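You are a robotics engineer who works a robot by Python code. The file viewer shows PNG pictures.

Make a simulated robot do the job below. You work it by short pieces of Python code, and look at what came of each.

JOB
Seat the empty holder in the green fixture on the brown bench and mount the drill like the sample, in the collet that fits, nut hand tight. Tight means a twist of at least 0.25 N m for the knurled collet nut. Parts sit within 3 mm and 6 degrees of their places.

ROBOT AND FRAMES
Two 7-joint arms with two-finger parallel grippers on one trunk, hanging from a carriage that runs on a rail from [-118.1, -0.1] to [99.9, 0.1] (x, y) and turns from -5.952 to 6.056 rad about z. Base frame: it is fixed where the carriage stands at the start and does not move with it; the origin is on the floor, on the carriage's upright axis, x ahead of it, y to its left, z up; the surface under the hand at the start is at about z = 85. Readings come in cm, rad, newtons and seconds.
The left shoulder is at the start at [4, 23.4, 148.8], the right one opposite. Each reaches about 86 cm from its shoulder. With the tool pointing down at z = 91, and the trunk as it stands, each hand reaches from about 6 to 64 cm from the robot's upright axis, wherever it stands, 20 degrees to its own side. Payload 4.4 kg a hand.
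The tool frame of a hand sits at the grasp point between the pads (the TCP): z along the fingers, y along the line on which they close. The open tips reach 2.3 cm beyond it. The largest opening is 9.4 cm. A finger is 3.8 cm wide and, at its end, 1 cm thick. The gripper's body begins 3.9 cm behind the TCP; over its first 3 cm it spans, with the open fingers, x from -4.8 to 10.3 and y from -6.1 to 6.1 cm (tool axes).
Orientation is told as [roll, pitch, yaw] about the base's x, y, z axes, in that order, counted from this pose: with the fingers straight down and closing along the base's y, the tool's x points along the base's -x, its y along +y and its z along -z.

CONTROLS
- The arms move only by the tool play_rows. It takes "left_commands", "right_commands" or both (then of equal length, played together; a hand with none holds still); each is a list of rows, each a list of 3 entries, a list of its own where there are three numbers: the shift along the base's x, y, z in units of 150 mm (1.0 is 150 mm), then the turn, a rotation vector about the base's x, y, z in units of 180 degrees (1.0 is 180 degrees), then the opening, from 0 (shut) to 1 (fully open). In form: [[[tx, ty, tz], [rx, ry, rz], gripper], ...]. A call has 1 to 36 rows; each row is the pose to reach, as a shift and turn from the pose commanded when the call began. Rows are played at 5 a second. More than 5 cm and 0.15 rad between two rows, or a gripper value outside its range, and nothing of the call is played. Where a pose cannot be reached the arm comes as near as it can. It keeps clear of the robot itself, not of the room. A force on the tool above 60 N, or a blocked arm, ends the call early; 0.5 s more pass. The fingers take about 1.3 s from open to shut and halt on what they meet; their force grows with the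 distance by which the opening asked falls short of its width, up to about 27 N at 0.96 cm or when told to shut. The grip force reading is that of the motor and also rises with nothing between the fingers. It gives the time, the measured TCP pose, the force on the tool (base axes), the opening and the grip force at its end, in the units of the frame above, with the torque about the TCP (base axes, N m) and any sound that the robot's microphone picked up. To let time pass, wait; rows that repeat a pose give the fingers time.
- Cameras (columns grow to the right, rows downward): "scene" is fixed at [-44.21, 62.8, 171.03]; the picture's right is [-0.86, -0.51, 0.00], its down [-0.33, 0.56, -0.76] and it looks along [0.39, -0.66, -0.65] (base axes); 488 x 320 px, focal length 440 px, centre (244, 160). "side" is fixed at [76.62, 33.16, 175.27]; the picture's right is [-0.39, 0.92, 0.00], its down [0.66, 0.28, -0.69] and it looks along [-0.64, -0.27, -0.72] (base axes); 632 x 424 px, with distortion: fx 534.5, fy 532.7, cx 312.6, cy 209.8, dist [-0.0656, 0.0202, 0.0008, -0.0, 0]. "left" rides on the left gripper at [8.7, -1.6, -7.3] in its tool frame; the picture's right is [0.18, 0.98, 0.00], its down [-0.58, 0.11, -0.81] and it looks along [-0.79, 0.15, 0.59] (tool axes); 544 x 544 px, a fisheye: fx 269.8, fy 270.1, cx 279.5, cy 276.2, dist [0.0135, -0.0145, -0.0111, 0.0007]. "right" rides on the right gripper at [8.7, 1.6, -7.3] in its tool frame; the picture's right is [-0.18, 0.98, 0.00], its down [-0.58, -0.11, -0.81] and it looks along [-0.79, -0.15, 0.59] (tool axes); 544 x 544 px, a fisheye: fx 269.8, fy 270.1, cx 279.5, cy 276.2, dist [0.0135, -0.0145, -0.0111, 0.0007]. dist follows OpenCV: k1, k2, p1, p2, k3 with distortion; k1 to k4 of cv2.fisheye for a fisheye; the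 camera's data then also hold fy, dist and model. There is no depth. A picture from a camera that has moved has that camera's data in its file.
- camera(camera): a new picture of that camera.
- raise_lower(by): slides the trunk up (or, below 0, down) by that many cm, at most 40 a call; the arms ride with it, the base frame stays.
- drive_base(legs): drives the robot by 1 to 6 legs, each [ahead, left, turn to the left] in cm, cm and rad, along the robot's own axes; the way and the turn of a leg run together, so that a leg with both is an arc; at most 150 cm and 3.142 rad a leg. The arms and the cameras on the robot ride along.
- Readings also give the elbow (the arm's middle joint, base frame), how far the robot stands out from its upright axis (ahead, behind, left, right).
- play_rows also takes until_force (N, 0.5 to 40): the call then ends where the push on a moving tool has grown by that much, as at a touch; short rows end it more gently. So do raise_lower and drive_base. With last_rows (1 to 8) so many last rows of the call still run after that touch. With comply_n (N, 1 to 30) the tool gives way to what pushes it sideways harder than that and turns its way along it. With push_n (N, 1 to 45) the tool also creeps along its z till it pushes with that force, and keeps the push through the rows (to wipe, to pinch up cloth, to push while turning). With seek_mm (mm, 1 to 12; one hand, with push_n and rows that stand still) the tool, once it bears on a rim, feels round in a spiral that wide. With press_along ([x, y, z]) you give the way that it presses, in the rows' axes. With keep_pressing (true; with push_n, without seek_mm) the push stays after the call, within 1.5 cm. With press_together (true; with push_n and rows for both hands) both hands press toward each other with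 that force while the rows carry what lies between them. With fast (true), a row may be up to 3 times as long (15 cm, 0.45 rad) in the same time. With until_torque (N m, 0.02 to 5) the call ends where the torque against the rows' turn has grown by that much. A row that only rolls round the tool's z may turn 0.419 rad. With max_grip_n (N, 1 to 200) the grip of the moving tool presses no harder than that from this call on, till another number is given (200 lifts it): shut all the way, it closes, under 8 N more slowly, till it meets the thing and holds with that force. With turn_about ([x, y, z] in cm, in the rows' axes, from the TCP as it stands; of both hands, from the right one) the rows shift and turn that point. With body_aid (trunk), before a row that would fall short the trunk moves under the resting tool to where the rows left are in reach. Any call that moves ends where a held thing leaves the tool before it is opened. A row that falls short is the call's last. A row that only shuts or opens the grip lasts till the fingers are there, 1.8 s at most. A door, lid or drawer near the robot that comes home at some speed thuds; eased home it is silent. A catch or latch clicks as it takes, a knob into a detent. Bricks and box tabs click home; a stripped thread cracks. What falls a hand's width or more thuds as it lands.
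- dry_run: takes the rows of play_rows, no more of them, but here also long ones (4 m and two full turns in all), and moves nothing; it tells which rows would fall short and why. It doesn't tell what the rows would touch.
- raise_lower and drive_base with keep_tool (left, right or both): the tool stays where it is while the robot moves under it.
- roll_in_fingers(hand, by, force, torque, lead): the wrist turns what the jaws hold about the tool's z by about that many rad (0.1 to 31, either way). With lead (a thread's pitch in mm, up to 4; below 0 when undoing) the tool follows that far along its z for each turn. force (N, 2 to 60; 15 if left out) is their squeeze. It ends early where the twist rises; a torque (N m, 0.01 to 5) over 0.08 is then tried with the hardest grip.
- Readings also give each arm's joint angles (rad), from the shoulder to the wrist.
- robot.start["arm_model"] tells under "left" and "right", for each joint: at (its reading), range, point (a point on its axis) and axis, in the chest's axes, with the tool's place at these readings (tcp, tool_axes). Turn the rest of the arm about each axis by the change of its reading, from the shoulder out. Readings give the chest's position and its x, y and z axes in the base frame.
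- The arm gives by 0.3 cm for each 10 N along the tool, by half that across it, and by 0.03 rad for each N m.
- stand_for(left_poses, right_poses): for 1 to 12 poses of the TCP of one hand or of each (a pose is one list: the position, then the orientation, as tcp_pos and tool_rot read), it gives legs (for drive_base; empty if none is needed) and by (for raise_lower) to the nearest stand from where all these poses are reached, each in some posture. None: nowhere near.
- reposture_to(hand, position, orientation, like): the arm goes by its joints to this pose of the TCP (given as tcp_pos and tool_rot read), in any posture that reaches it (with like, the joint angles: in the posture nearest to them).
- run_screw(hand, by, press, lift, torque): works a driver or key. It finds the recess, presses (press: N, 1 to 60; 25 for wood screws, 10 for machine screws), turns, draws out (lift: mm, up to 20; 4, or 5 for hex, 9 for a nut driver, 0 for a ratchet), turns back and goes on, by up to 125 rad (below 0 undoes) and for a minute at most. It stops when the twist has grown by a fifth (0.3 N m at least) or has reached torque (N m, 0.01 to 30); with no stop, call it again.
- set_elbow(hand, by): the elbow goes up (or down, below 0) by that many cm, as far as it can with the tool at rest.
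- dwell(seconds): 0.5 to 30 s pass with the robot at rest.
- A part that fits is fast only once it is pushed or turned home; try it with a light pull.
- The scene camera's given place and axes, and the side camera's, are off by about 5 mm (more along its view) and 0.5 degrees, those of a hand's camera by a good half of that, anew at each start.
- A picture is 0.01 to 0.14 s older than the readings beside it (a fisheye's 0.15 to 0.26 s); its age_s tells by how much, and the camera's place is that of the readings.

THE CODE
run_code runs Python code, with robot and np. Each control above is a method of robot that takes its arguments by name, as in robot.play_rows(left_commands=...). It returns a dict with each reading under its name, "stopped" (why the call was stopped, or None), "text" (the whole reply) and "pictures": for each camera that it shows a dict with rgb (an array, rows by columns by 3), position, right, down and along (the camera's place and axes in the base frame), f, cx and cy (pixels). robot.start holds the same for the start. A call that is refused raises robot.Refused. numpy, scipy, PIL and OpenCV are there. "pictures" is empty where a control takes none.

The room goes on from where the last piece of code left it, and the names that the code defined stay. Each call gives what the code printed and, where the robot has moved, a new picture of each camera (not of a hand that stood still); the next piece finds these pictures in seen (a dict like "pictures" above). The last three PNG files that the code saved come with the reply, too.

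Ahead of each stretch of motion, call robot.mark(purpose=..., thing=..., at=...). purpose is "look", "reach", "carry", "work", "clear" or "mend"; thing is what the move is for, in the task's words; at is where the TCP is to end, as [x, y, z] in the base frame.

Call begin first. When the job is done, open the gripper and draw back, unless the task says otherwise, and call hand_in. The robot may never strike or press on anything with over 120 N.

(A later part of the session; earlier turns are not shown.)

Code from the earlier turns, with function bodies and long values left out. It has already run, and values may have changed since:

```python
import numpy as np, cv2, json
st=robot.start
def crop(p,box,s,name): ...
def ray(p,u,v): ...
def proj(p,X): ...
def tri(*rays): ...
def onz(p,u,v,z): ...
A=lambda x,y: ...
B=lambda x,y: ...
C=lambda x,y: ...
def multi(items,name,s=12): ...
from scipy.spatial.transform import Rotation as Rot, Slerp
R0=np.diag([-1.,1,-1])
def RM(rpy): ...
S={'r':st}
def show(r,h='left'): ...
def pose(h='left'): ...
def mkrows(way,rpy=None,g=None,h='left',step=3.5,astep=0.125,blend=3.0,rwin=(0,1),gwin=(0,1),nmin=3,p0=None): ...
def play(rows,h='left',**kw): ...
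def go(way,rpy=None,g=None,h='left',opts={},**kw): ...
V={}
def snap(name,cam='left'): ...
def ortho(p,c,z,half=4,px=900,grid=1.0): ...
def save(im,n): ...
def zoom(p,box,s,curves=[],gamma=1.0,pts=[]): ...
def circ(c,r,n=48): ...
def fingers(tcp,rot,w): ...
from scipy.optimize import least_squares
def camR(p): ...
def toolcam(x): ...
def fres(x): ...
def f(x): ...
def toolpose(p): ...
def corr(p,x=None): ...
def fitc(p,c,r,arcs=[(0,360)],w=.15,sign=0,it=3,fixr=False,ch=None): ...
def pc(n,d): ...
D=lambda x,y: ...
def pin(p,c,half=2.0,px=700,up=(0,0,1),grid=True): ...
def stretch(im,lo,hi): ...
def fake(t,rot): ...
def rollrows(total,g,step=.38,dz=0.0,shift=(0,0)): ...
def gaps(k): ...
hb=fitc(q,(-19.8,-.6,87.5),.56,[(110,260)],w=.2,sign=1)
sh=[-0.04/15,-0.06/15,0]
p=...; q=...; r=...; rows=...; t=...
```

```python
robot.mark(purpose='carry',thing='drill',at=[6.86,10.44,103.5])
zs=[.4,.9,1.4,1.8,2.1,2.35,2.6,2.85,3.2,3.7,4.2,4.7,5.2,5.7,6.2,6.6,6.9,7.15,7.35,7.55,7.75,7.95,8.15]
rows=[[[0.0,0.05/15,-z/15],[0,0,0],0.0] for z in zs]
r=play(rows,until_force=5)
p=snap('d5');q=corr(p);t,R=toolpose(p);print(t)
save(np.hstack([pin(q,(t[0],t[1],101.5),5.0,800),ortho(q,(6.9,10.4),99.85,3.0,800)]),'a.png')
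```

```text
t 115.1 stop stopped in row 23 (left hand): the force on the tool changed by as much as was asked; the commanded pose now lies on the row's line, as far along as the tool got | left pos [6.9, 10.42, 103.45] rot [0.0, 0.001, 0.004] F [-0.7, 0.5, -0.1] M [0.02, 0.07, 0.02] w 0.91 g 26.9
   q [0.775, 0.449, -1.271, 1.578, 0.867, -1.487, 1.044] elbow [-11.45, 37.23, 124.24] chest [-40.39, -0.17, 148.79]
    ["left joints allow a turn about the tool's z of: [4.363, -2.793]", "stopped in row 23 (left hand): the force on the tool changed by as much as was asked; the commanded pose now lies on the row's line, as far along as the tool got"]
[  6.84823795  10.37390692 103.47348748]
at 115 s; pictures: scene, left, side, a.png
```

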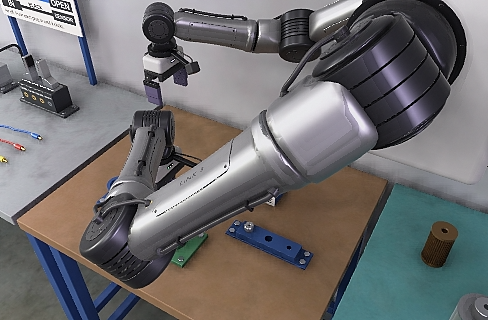

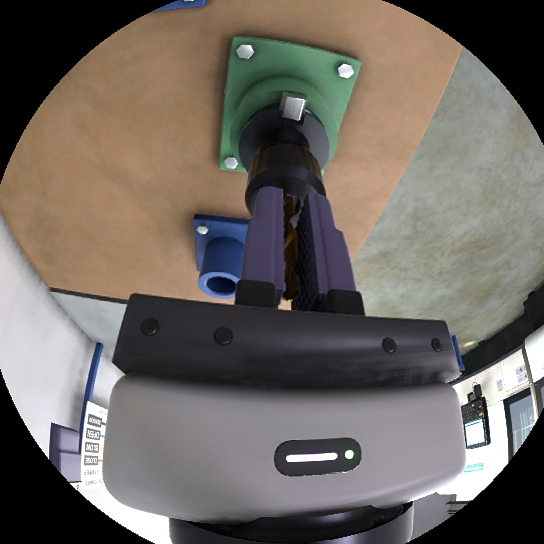

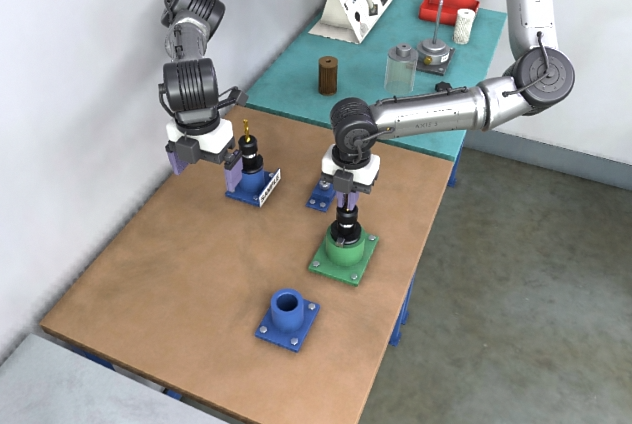

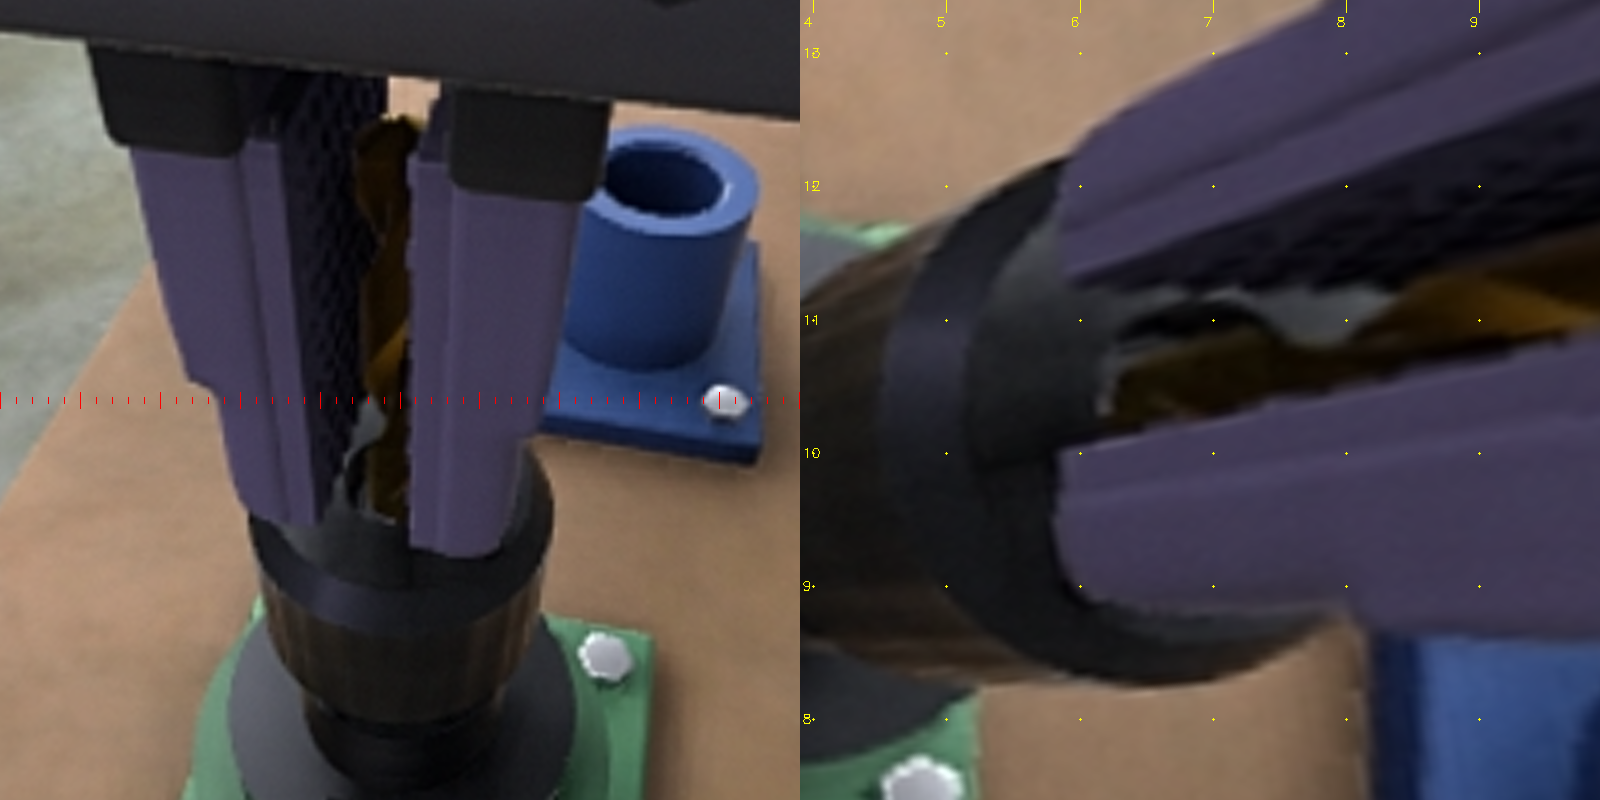

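```python
AM=st['arm_model']['left']
def fk(q,chest):
    R=np.eye(3);t=np.zeros(3);pts=[]
    for i in range(7):
        a=np.array(AM['axis'][i]);pt=np.array(AM['point'][i]);pts.append(R@pt+t+chest)
        Ri=Rot.from_rotvec(a/np.linalg.norm(a)*(q[i]-AM['at'][i])).as_matrix()
        t=t+R@(pt-Ri@pt);R=R@Ri
    return R@np.array(AM['tcp'])+t+chest,R@np.array(AM['tool_axes']).T,pts
ch=np.array(S['r']['chest position']);q0=np.array(S['r']['left_joint angles']);print(fk(q0,ch)[0])
lo,hi=np.array(AM['range']).T
def ik(q,pos,R):
    def f(x):
        a,b,_=fk(x,ch);return np.r_[(a-pos),Rot.from_matrix(b@R.T).as_rotvec()*30,(x-q)*.1]
    s=least_squares(f,np.clip(q,lo+1e-3,hi-1e-3),bounds=(lo,hi));return s.x,np.abs(s.fun[:6]).max()
N=np.array([6.92,10.42]);ZT=105.55
def Rt(psi,th): return Rot.from_euler('z',psi).as_matrix()@Rot.from_euler('y',-th).as_matrix()@R0
def tilt_pose(psi,th,th1=np.radians(70),zg=98.9):
    R=Rt(psi,th);L=ZT-zg;zt=-2.05+(-L*np.cos(th1)+2.05)*th/th1
    tip=np.array([-L*np.sin(th),0,zt]);return np.r_[N,ZT]-R@tip,R
print(Rt(0,np.radians(70)).round(2))
def torows(poses,p0,Rc,g): return [[((a-p0)/15).tolist(),(Rot.from_matrix(R@Rc.T).as_rotvec()/np.pi).tolist(),g] for a,R in poses]
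t5,R5=toolpose(V['d5'])
for psi0 in(60,75):
    ps=[tilt_pose(np.radians(psi0)*s,np.radians(70)*s) for s in np.linspace(0,1,13)[1:]]+[tilt_pose(np.radians(a),np.radians(70)) for a in np.arange(psi0-8,psi0-121,-8)]
    print(psi0,robot.dry_run(left_commands=torows(ps,t5,R5,0.65))['text'])
    q=q0.copy()
    for i,(a,R) in enumerate(ps):
        q,e=ik(q,a,R)
        if i%2: print(i,a.round(1),q.round(2),round(e,2),fk(q,ch)[2][3].round(0))
```

```text
[  6.93148499  10.06701439 103.43299456]
[[-0.34  0.    0.94]
 [ 0.    1.    0.  ]
 [-0.94  0.   -0.34]]
60 every row is in reach
1 [  6.   10.3 103.2] [ 0.71  0.48 -1.27  1.7   0.61 -1.46  1.32] 0.0 [-13.  38. 123.]
3 [  5.4   9.9 102.6] [ 0.65  0.45 -1.3   1.74  0.34 -1.51  1.56] 0.0 [-15.  37. 121.]
5 [  5.3   9.5 101.6] [ 0.61  0.39 -1.34  1.69  0.08 -1.61  1.77] 0.0 [-15.  35. 120.]
7 [  5.6   9.3 100.5] [ 0.59  0.3  -1.38  1.57 -0.11 -1.74  1.93] 0.0 [-15.  31. 119.]
9 [ 6.2  9.6 99.6] [ 0.59  0.2  -1.41  1.37 -0.25 -1.86  2.06] 0.0 [-15.  28. 118.]
11 [ 6.9 10.4 98.9] [ 0.6   0.09 -1.42  1.13 -0.34 -1.97  2.16] 0.0 [-15.  23. 118.]
13 [ 6.9 10.4 98.9] [ 0.61  0.19 -1.54  1.29 -0.39 -1.84  2.09] 0.0 [-15.  27. 118.]
15 [ 6.9 10.4 98.9] [ 0.65  0.3  -1.66  1.43 -0.45 -1.68  2.05] 0.0 [-14.  31. 119.]
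17 [ 6.9 10.4 98.9] [ 0.7   0.39 -1.76  1.52 -0.53 -1.48  2.03] 0.0 [-14.  35. 121.]
19 [ 6.9 10.4 98.9] [ 0.76  0.48 -1.86  1.58 -0.63 -1.25  2.04] 0.0 [-13.  38. 123.]
21 [ 6.9 10.4 98.9] [ 0.83  0.55 -1.95  1.59 -0.78 -1.    2.1 ] 0.0 [-12.  40. 125.]
23 [ 6.9 10.4 98.9] [ 0.9   0.59 -2.02  1.56 -1.02 -0.75  2.26] 0.0 [-12.  42. 127.]
25 [ 6.9 10.4 98.9] [ 1.    0.59 -2.13  1.49 -1.43 -0.59  2.62] 0.0 [-10.  42. 130.]
75 every row is in reach
1 [  6.   10.2 103.2] [ 0.7   0.47 -1.27  1.7   0.61 -1.47  1.35] 0.0 [-13.  38. 123.]
3 [  5.5   9.8 102.6] [ 0.65  0.43 -1.29  1.72  0.33 -1.55  1.63] 0.0 [-15.  36. 121.]
5 [  5.4   9.3 101.6] [ 0.61  0.35 -1.33  1.65  0.09 -1.68  1.86] 0.0 [-15.  33. 120.]
7 [  5.8   9.1 100.5] [ 0.6   0.24 -1.35  1.49 -0.07 -1.83  2.03] 0.0 [-15.  29. 119.]
9 [ 6.4  9.5 99.6] [ 0.61  0.12 -1.36  1.25 -0.18 -1.96  2.17] 0.0 [-14.  25. 118.]
11 [ 6.9 10.4 98.9] [ 0.5  -0.06 -1.08  0.93 -0.56 -2.01  2.12] 0.0 [-17.  18. 117.]
13 [ 6.9 10.4 98.9] [ 0.47  0.06 -1.2   1.14 -0.6  -1.9   2.01] 0.0 [-18.  23. 116.]
15 [ 6.9 10.4 98.9] [ 0.47  0.18 -1.31  1.3  -0.63 -1.75  1.94] 0.0 [-19.  27. 116.]
17 [ 6.9 10.4 98.9] [ 0.49  0.3  -1.41  1.44 -0.65 -1.57  1.89] 0.0 [-19.  31. 117.]
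19 [ 6.9 10.4 98.9] [ 0.52  0.41 -1.5   1.53 -0.68 -1.36  1.87] 0.0 [-18.  35. 118.]
21 [ 6.9 10.4 98.9] [ 0.58  0.51 -1.59  1.58 -0.74 -1.11  1.88] 0.0 [-18.  39. 120.]
23 [ 6.9 10.4 98.9] [ 0.65  0.59 -1.67  1.59 -0.85 -0.84  1.95] 0.0 [-17.  41. 122.]
25 [ 6.9 10.4 98.9] [ 0.7   0.64 -1.71  1.56 -1.09 -0.56  2.12] 0.0 [-16.  43. 124.]
at 115 s; pictures: scene, side
```

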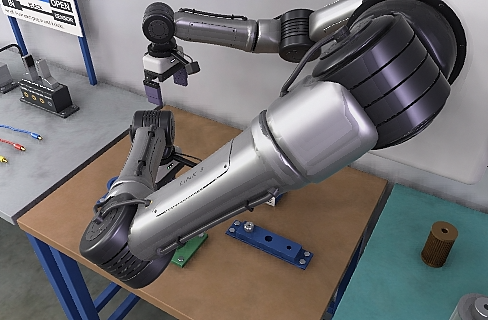

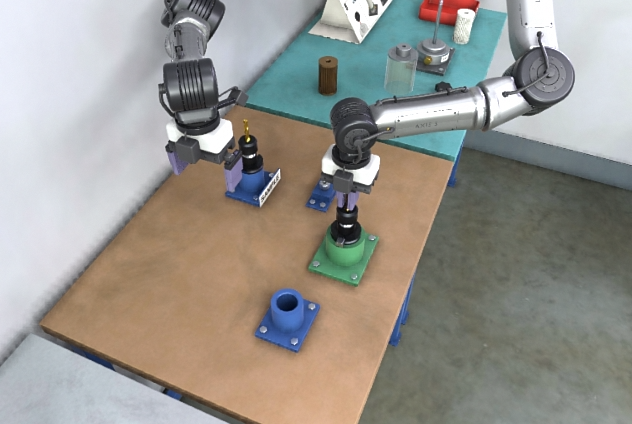

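```python
robot.mark(purpose='reach',thing='collet nut',at=[6.92,10.42,98.9])
n=16;tt=np.arange(1,n+1)/n;a_=.2;v=1/(1-a_);ss=np.where(tt<a_,v*tt*tt/(2*a_),np.where(tt>1-a_,1-v*(1-tt)**2/(2*a_),v*(tt-a_/2)))
ps=[tilt_pose(np.radians(52)*s,np.radians(70)*s) for s in ss]
rows=[[[0,0,0],[0,0,0],0.45]]+torows(ps,t5,R5,0.66);rows.append(rows[-1])
r=play(rows,until_force=8)
p=snap('t1');q=corr(p);t,R=toolpose(p);print(t,Rot.from_matrix(R@Rt(np.radians(52),np.radians(70)).T).as_rotvec())
save(pin(q,(6.92,10.42,98.5),8.0,1000),'a.png')
```

```text
t 119.6 stop None | left pos [7.07, 10.54, 98.82] rot [0.01, -1.228, 0.898] F [0.2, -0.5, -0.8] M [0.02, -0.02, 0.0] w 6.22 g 0.0
   q [0.588, 0.129, -1.463, 1.199, -0.4, -1.899, 2.098] elbow [-15.57, 25.3, 117.64] chest [-40.36, -0.17, 148.84]
    ["left joints allow a turn about the tool's z of: [5.76, -1.222]"]
[ 6.97514135 10.51731691 98.82703399] [ 0.00590237 -0.00171907 -0.00038432]
at 120 s; pictures: scene, left, side, a.png
```

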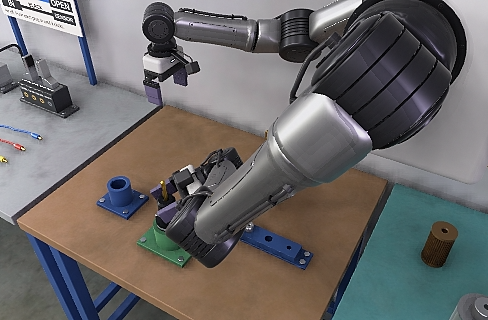

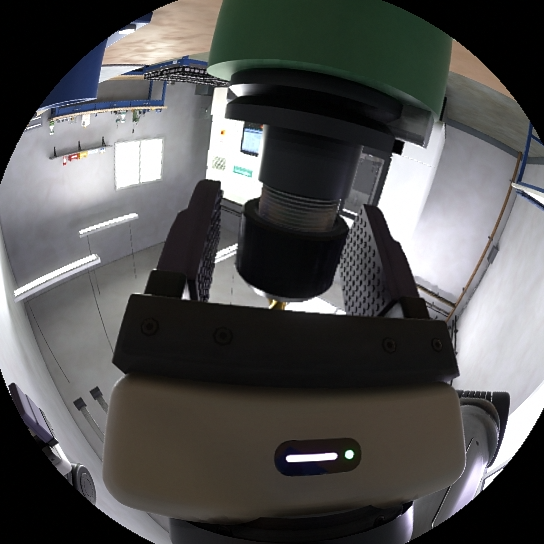

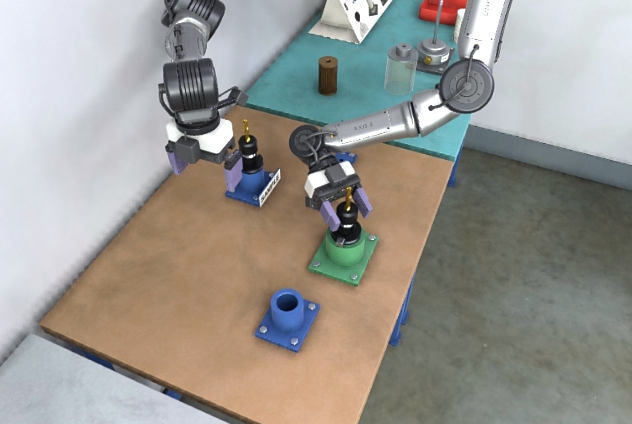

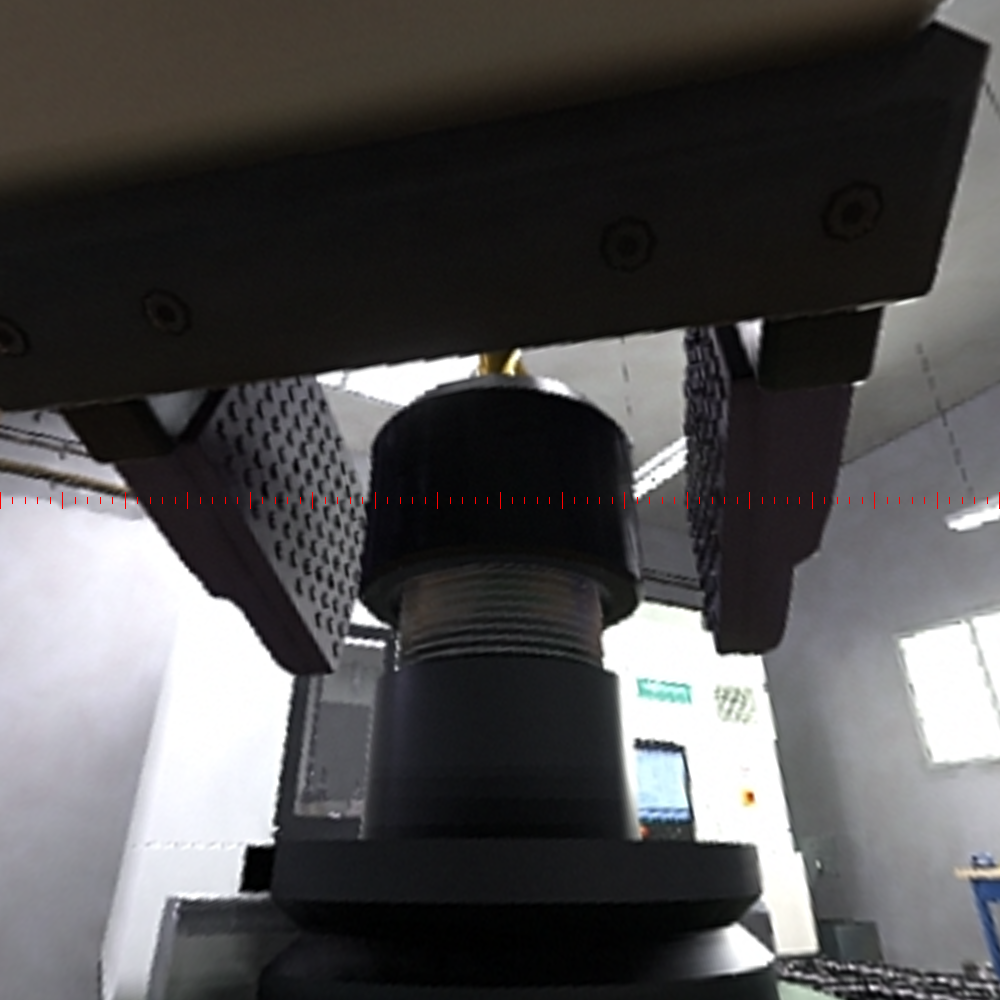

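```python
robot.mark(purpose='work',thing='collet nut',at=[6.92,10.42,98.8])
sh=[-0.04/15,-0.06/15,0]
r=play([[sh,[0,0,0],0.56],[sh,[0,0,0],0.0],[sh,[0,0,0],0.0],[sh,[0,0,0],0.0]])
F=np.array(r['left_wrist_force'])
if 4.0<r['left_width']<4.4 and np.linalg.norm(F)<8:
    ang=np.cumsum([.04,.08]+[.11]*10+[.08,.06]+[.04]*16)
    print(ang[-1],len(ang))
    rows=[[[0,0,-a*.15/6.28/15],[0,0,-a/np.pi],0.0] for a in ang]
    y0=pose()[1][2]
    r=play(rows,until_torque=0.5)
    print('turned',y0-pose()[1][2])
    p=snap('t2');save(pin(corr(p),(6.92,10.42,97.5),6.0,900),'a.png')
```

```text
t 121.3 stop None | left pos [7.07, 10.47, 98.91] rot [0.008, -1.228, 0.897] F [-0.3, -0.4, 0.4] M [0.04, -0.08, 0.01] w 4.23 g 26.7
   q [0.586, 0.127, -1.463, 1.199, -0.401, -1.901, 2.098] elbow [-15.51, 25.22, 117.88] chest [-40.38, -0.17, 148.84]
    ["left joints allow a turn about the tool's z of: [5.76, -1.222]"]
2.0000000000000004 30
t 127.6 stop stopped in row 26 (left hand): the torque grew by the amount asked; the commanded pose is now the measured one | left pos [6.89, 10.56, 98.78] rot [0.004, -1.224, -0.872] F [0.0, -0.6, 0.8] M [0.21, 0.07, 0.08] w 4.23 g 26.7
   q [0.929, 0.606, -2.028, 1.491, -1.405, -0.55, 2.546] elbow [-11.51, 42.46, 128.18] chest [-40.38, -0.17, 148.83]
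    ["left joints allow a turn about the tool's z of: [5.585, -0.524]", 'stopped in row 26 (left hand): the torque grew by the amount asked; the commanded pose is now the measured one']
turned 1.7690000000000001
at 128 s; pictures: scene, left, side, a.png
```

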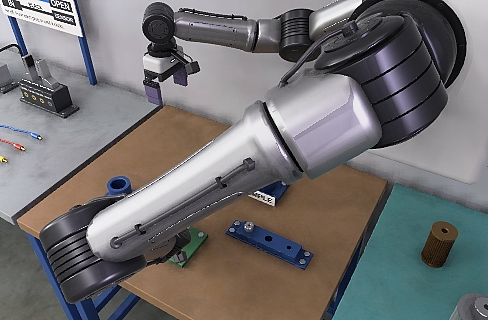

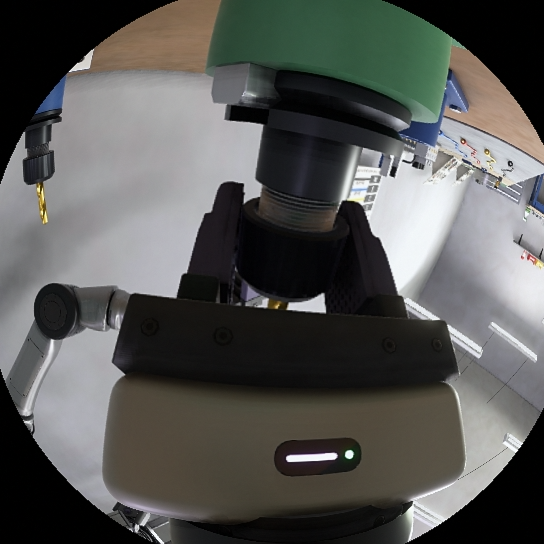

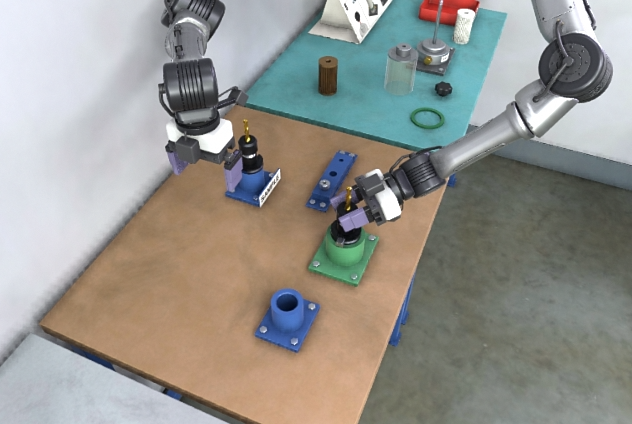

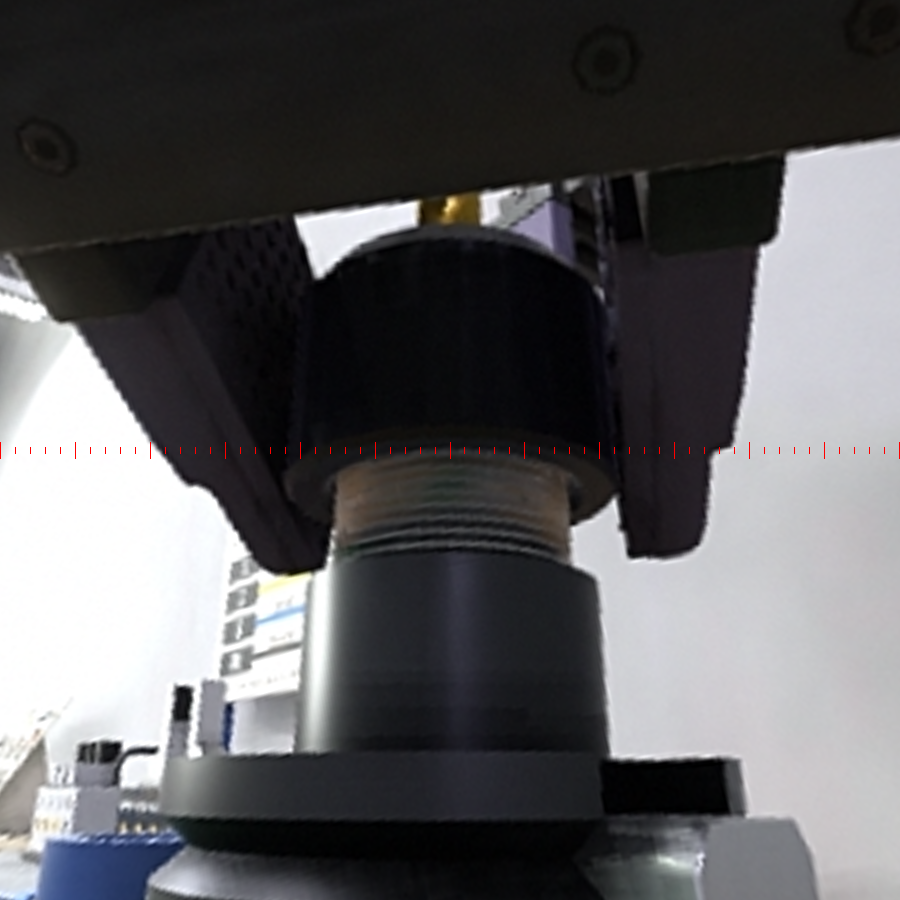

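```python
y0=pose()[1][2]
r=play([[[0,0,0],[0,0,-a/np.pi],0.0] for a in(.01,.02,.02,.02,.02)])
print('turned',y0-pose()[1][2]);print(r['text'])
```

```text
t 128.7 stop None | left pos [6.87, 10.55, 98.78] rot [0.006, -1.226, -0.879] F [1.9, 1.2, -0.3] M [-0.19, 0.0, 0.01] w 4.23 g 26.8
   q [0.93, 0.606, -2.032, 1.489, -1.421, -0.548, 2.56] elbow [-11.48, 42.64, 128.31] chest [-40.37, -0.16, 148.83]
    ["left joints allow a turn about the tool's z of: [5.585, -0.349]"]
turned 0.007000000000000006
time_s: 128.7
left_tcp_pos: [6.87, 10.55, 98.78]
left_tool_rot: [0.006, -1.226, -0.879]
left_wrist_force: [1.9, 1.2, -0.3]
left_mean force: [1.49, 0.43, 0.64]
left_moment: [-0.19, 0.0, 0.01]
left_width: 4.23
left_grasp_force: 26.8
left_joint angles: [0.93, 0.606, -2.032, 1.489, -1.421, -0.548, 2.56]
left_elbow: [-11.48, 42.64, 128.31]
right_tcp_pos: [20.81, -10.74, 114.5]
right_tool_rot: [0.001, 0.001, 0.008]
right_wrist_force: [0.2, -0.1, -0.5]
right_mean force: [0.02, 0.14, -0.18]
right_moment: [-0.02, -0.03, 0.01]
right_width: 9.39
right_grasp_force: 0.1
right_joint angles: [0.867, 0.195, -0.782, 1.21, 0.695, -1.772, 0.632]
right_elbow: [-6.1, -28.43, 126.58]
left joints allow a turn about the tool's z of: [5.585, -0.349]
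trunk travel left (down, up): [-62.5, 14.5]
robot x, y, heading: [-40.61, -0.51, 0.006]
stands out: [66.5, 9.4, 50.7, 36.8]
chest position: [-40.37, -0.16, 148.83]
chest axes: [[1.0, 0.0076, 0.0002], [-0.0076, 1.0, 0.0001], [-0.0002, -0.0001, 1.0]]
at 129 s; pictures: scene, side
```

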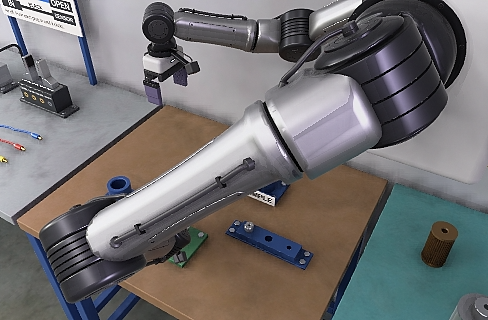

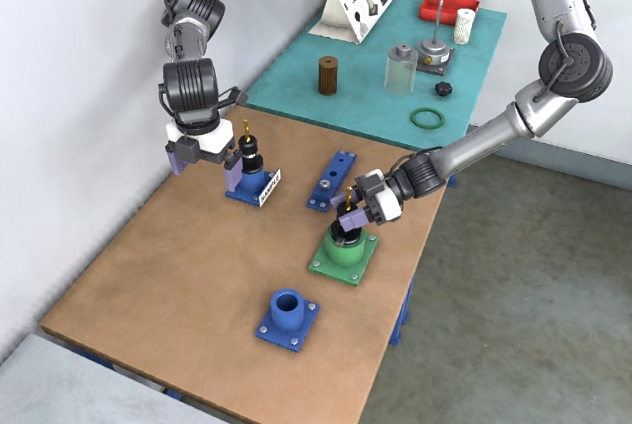

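```python
for k in range(5):
    r=play([[[0,0,0],[0,0,-a/np.pi],0.0] for a in(.0125,.025,.025)])
    if r['stopped'] or r['left_moment'][2]>0.4 or np.linalg.norm(r['left_wrist_force'])>12: break
```

```text
t 129.5 stop None | left pos [6.87, 10.56, 98.78] rot [0.002, -1.226, -0.89] F [-0.4, -0.8, 2.3] M [0.03, -0.02, 0.62] w 4.23 g 27.1
   q [0.934, 0.606, -2.035, 1.484, -1.449, -0.545, 2.588] elbow [-11.43, 42.86, 128.41] chest [-40.38, -0.18, 148.84]
    ["left joints allow a turn about the tool's z of: [5.585, -0.349]"]
at 129 s; pictures: scene, side
```

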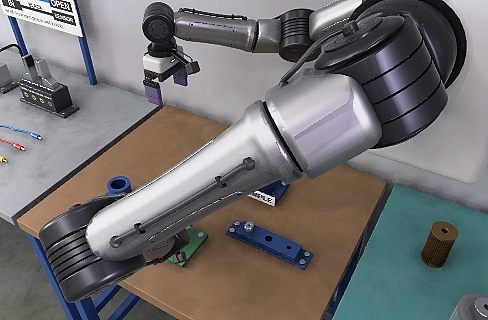

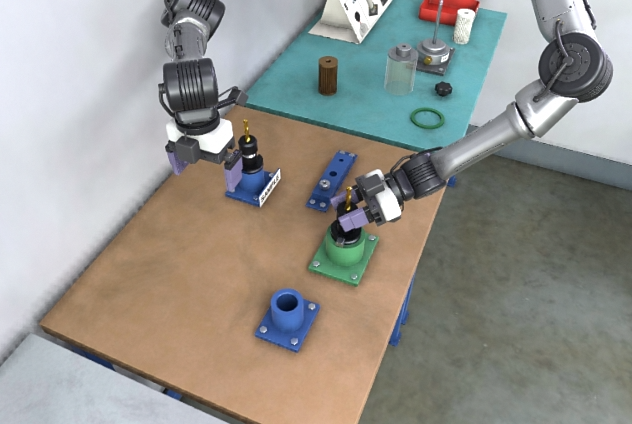

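```python
robot.mark(purpose='reach',thing='drill',at=[6.88,10.52,103.2])
back=0.02/np.pi
rows=[[[0,0,0],[0,0,back],0.55],[[0,0,0],[0,0,back],0.55]]+[[[0,0,z/15],[0,0,back],0.55] for z in(.4,1.3,2.4,3.4,4.1,4.4,4.4)]
r=play(rows)
p=snap('t3');q=corr(p);t,R=toolpose(p);print(t)
save(pin(q,(t[0],t[1],101.0),6.0,900),'a.png')
```

```text
t 131.3 stop None | left pos [6.9, 10.56, 103.19] rot [0.001, -1.227, -0.888] F [-0.8, -0.1, -0.3] M [0.01, 0.0, -0.02] w 5.16 g 0.1
   q [1.002, 0.668, -2.023, 1.632, -1.297, -0.504, 2.435] elbow [-11.31, 44.48, 130.88] chest [-40.39, -0.18, 148.85]
    ["left joints allow a turn about the tool's z of: [5.585, -4.363]"]
[  6.90613139  10.43957595 103.16197966]
at 131 s; pictures: scene, left, side, a.png
```

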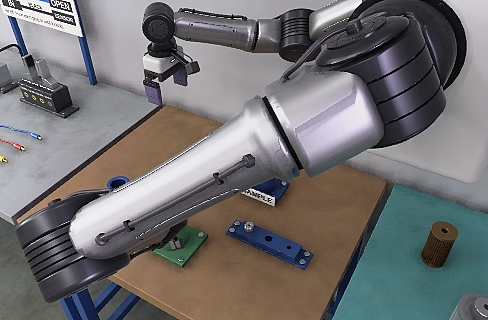

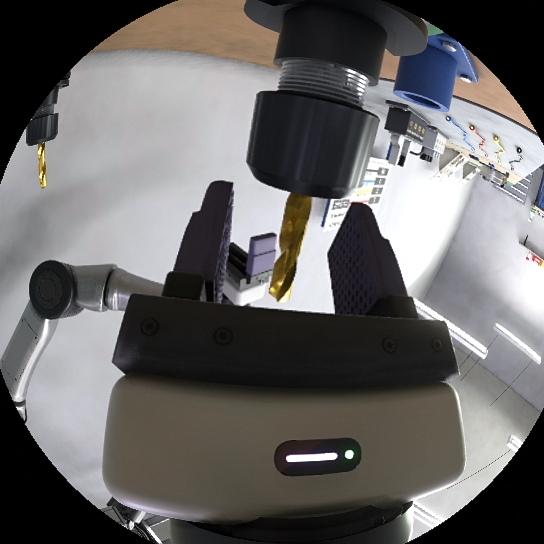

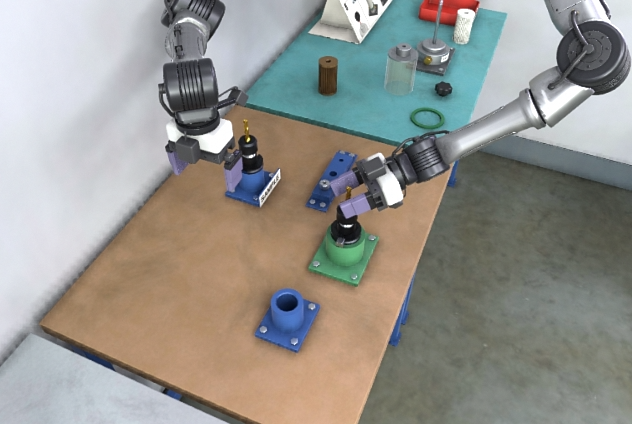

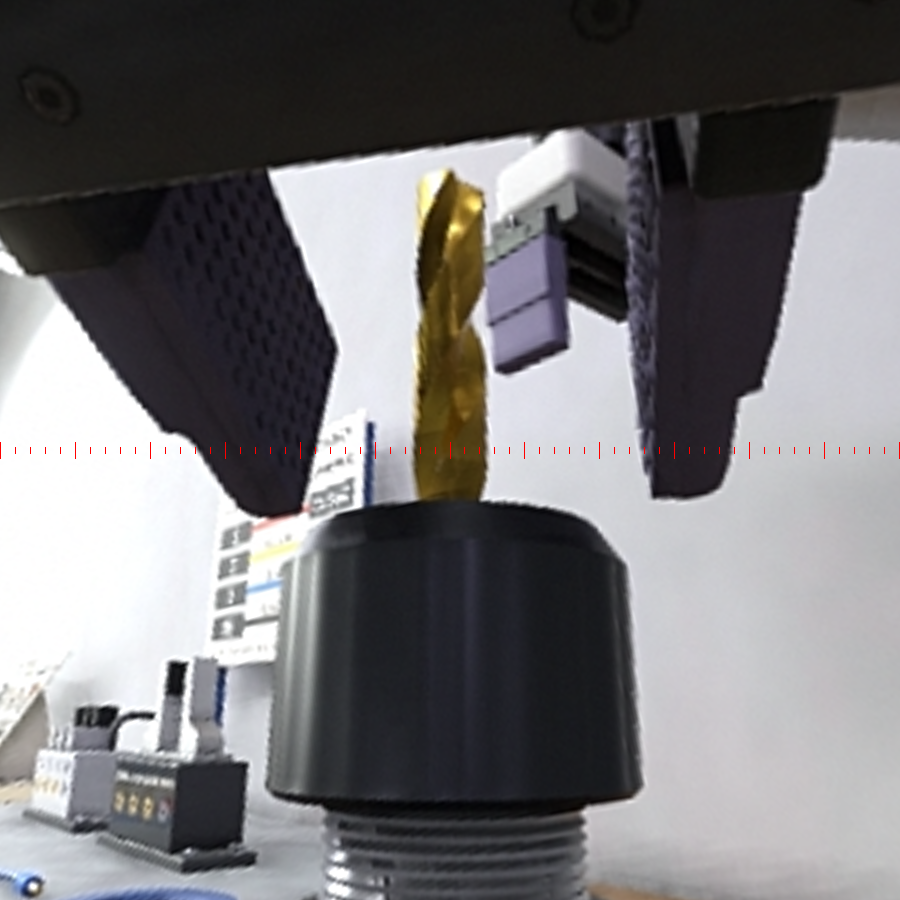

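```python
robot.mark(purpose='work',thing='drill',at=[6.9,10.5,103.25])
r=play([[[0,0,0],[0,0,0],0.0]]*3,max_grip_n=15)
z0=r['left_tcp_pos'][2];F0=r['left_wrist_force']
pa=snap('t4')
r=play([[[0,0,z/15],[0,0,0],0.0] for z in np.arange(.03,.37,.03)],until_force=4)
print('rose',r['left_tcp_pos'][2]-z0)
pb=snap('t5')
save(np.hstack([zoom(pa,(220,0,400,320),3),zoom(pb,(220,0,400,320),3)]),'a.png')
```

```text
t 134.1 stop None | left pos [6.91, 10.55, 103.2] rot [0.001, -1.226, -0.891] F [0.2, -0.1, -0.9] M [0.0, 0.05, 0.01] w 0.88 g 16.4
   q [1.002, 0.668, -2.023, 1.632, -1.297, -0.504, 2.433] elbow [-11.31, 44.48, 130.88] chest [-40.38, -0.17, 148.86]
    ["left joints allow a turn about the tool's z of: [5.585, -4.363]"]
t 136.7 stop None | left pos [7.01, 10.52, 103.52] rot [0.003, -1.231, -0.889] F [1.5, -1.3, -0.9] M [-0.07, -0.07, -0.02] w 0.88 g 16.3
   q [1.005, 0.675, -2.019, 1.644, -1.292, -0.503, 2.426] elbow [-11.09, 44.7, 131.02] chest [-40.37, -0.19, 148.86]
    ["left joints allow a turn about the tool's z of: [5.585, -4.363]"]
rose 0.3199999999999932
at 137 s; pictures: scene, left, side, a.png
```

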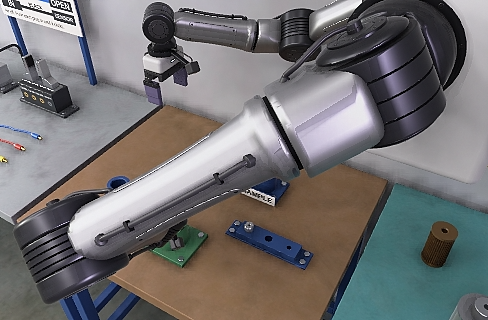

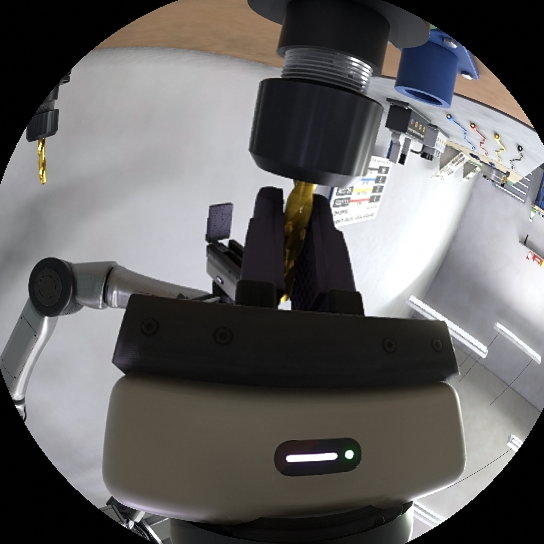

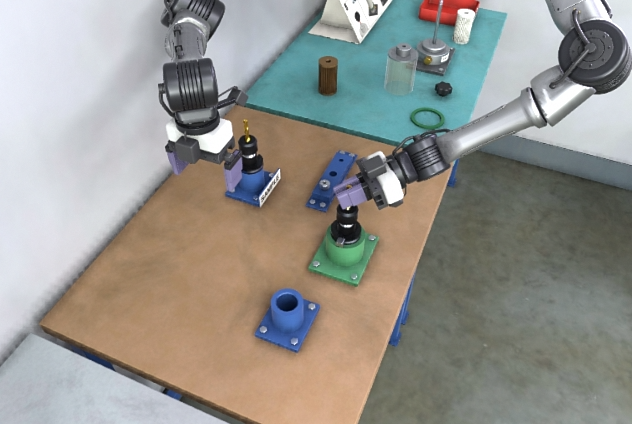

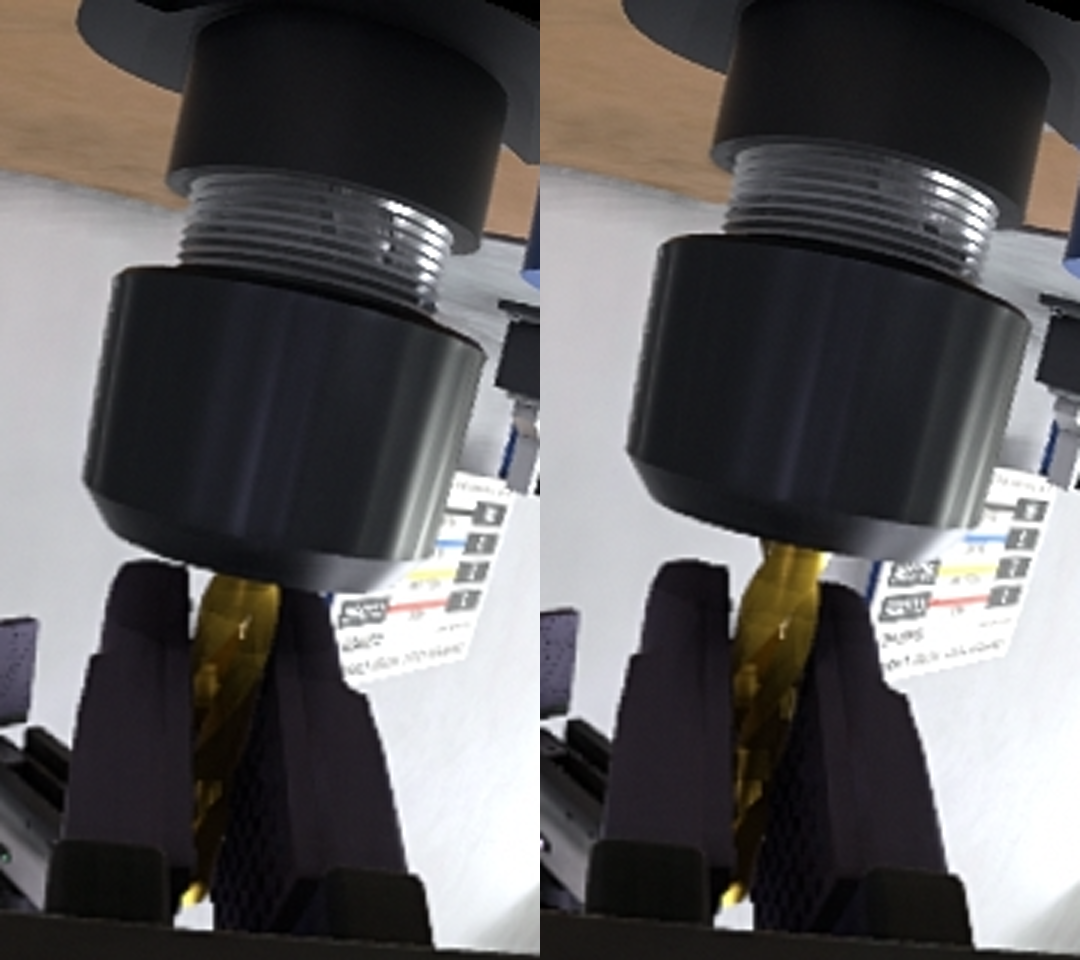

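```python
robot.mark(purpose='mend',thing='drill',at=[6.9,10.5,103.1])
r=play([[[-0.03/15,0.02/15,-z/15],[0,0,0],0.0] for z in np.arange(.1,1.01,.075)],until_force=20,max_grip_n=200)
pa=snap('t6');z0=r['left_tcp_pos'][2]
save(np.hstack([zoom(V['t4'],(220,0,400,320),3),zoom(pa,(220,0,400,320),3)]),'a.png')
```

```text
t 139.5 stop None | left pos [6.98, 10.52, 103.13] rot [-0.001, -1.229, -0.889] F [-2.0, 0.9, 15.7] M [-0.02, 0.19, -0.03] w 0.89 g 26.7
   q [0.993, 0.67, -2.014, 1.63, -1.309, -0.503, 2.44] elbow [-11.38, 44.56, 130.84] chest [-40.34, -0.16, 148.87]
    ["left joints allow a turn about the tool's z of: [5.585, -4.363]"]
at 140 s; pictures: scene, left, side, a.png
```

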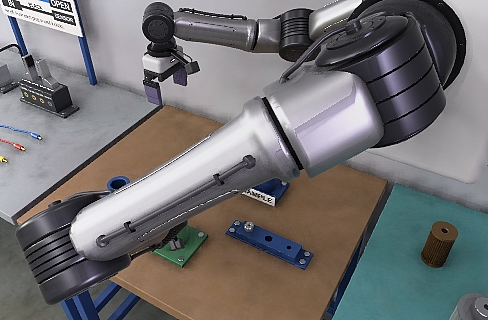

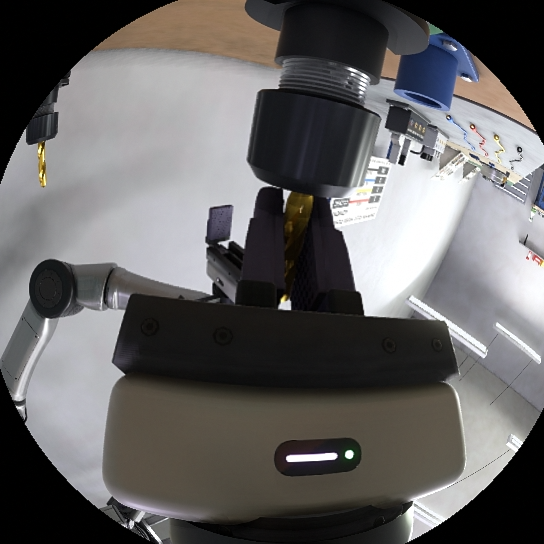

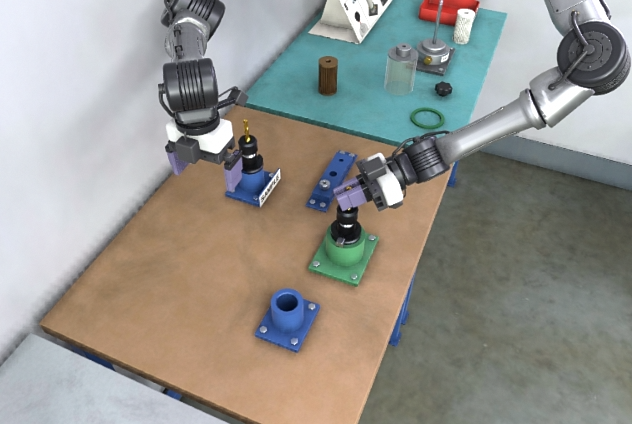

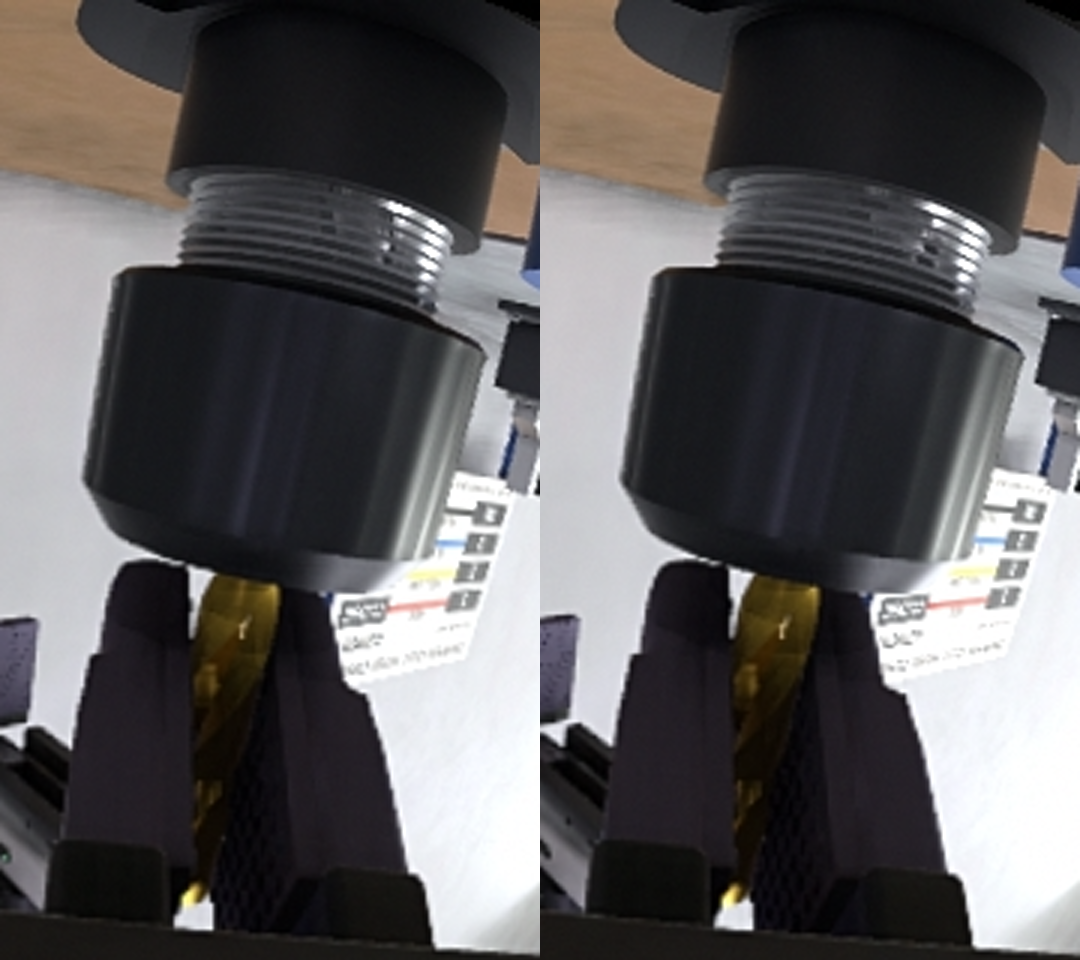

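```python
r=play([[[0,0,z/15],[0,0,0],0.0] for z in(.2,.4,.58,.66,.72,.76,.76,.76,.76)])
print(r['left_mean force'])
pb=snap('t7')
save(np.hstack([zoom(V['t6'],(240,130,380,230),5),zoom(pb,(240,130,380,230),5)]),'a.png')
```

```text
t 141.4 stop None | left pos [6.95, 10.47, 103.36] rot [0.009, -1.226, -0.895] F [0.5, -0.4, -0.3] M [0.03, -0.03, 0.02] w 0.89 g 27.2
   q [0.997, 0.675, -2.011, 1.641, -1.288, -0.496, 2.416] elbow [-11.4, 44.5, 130.72] chest [-40.38, -0.18, 148.86]
    ["left joints allow a turn about the tool's z of: [5.585, -4.363]"]
[1.01, -0.23, -0.96]
at 141 s; pictures: scene, side, a.png
```

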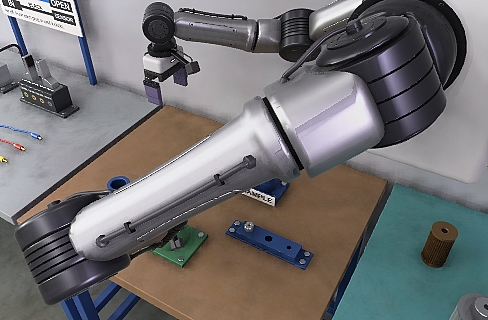

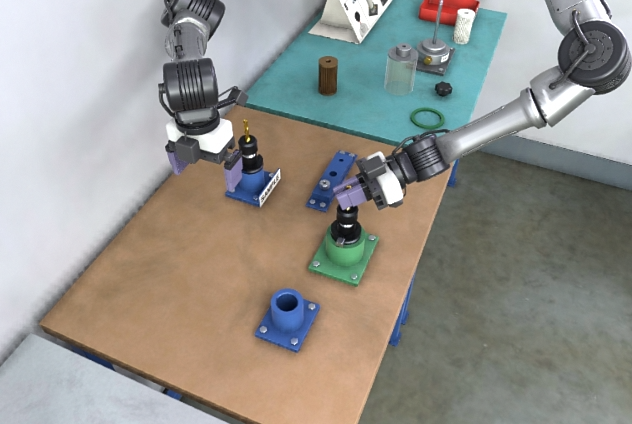

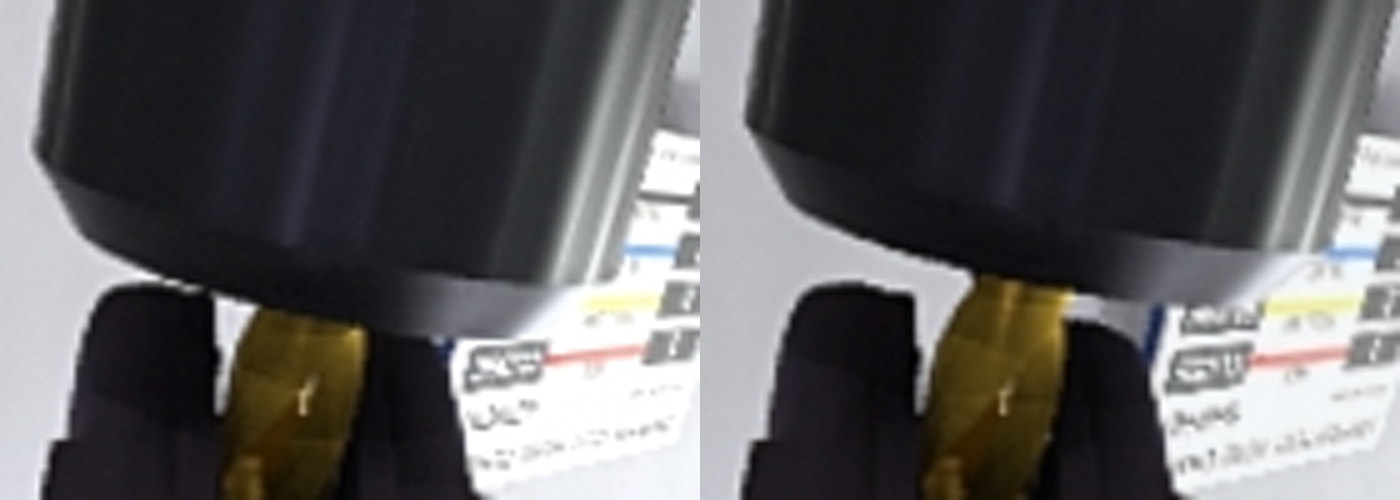

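```python
ims=[]
for k in('d1','n14','n9','c2'):
    q=corr(V[k]);ims.append(pin(q,(-8.75,-.6,88.9),1.8,400))
ims2=[pin(corr(V[k]),c,1.8,400) for k,c in(('c1',(-14.15,-14.42,88.55)),('c2',(-14.1,-14.33,88.55)),('c7',(6.93,10.43,99.45)),('d2',(-19.85,-.62,88.5)))]
save(np.vstack([np.hstack(ims),np.hstack(ims2)]),'a.png')
save(np.hstack([pin(corr(V['d2']),(-4.2,-17.3,99.5),7,750),pin(corr(V['d1']),(-4.2,-17.3,99.5),7,750)]),'b.png')
save(np.hstack([pin(corr(V['t3']),(6.92,10.42,97.0),4,750),pin(corr(V['t2']),(6.92,10.42,93.5),5,750)]),'c.png')
```

```text
at 141 s; pictures: a.png, b.png, c.png
```

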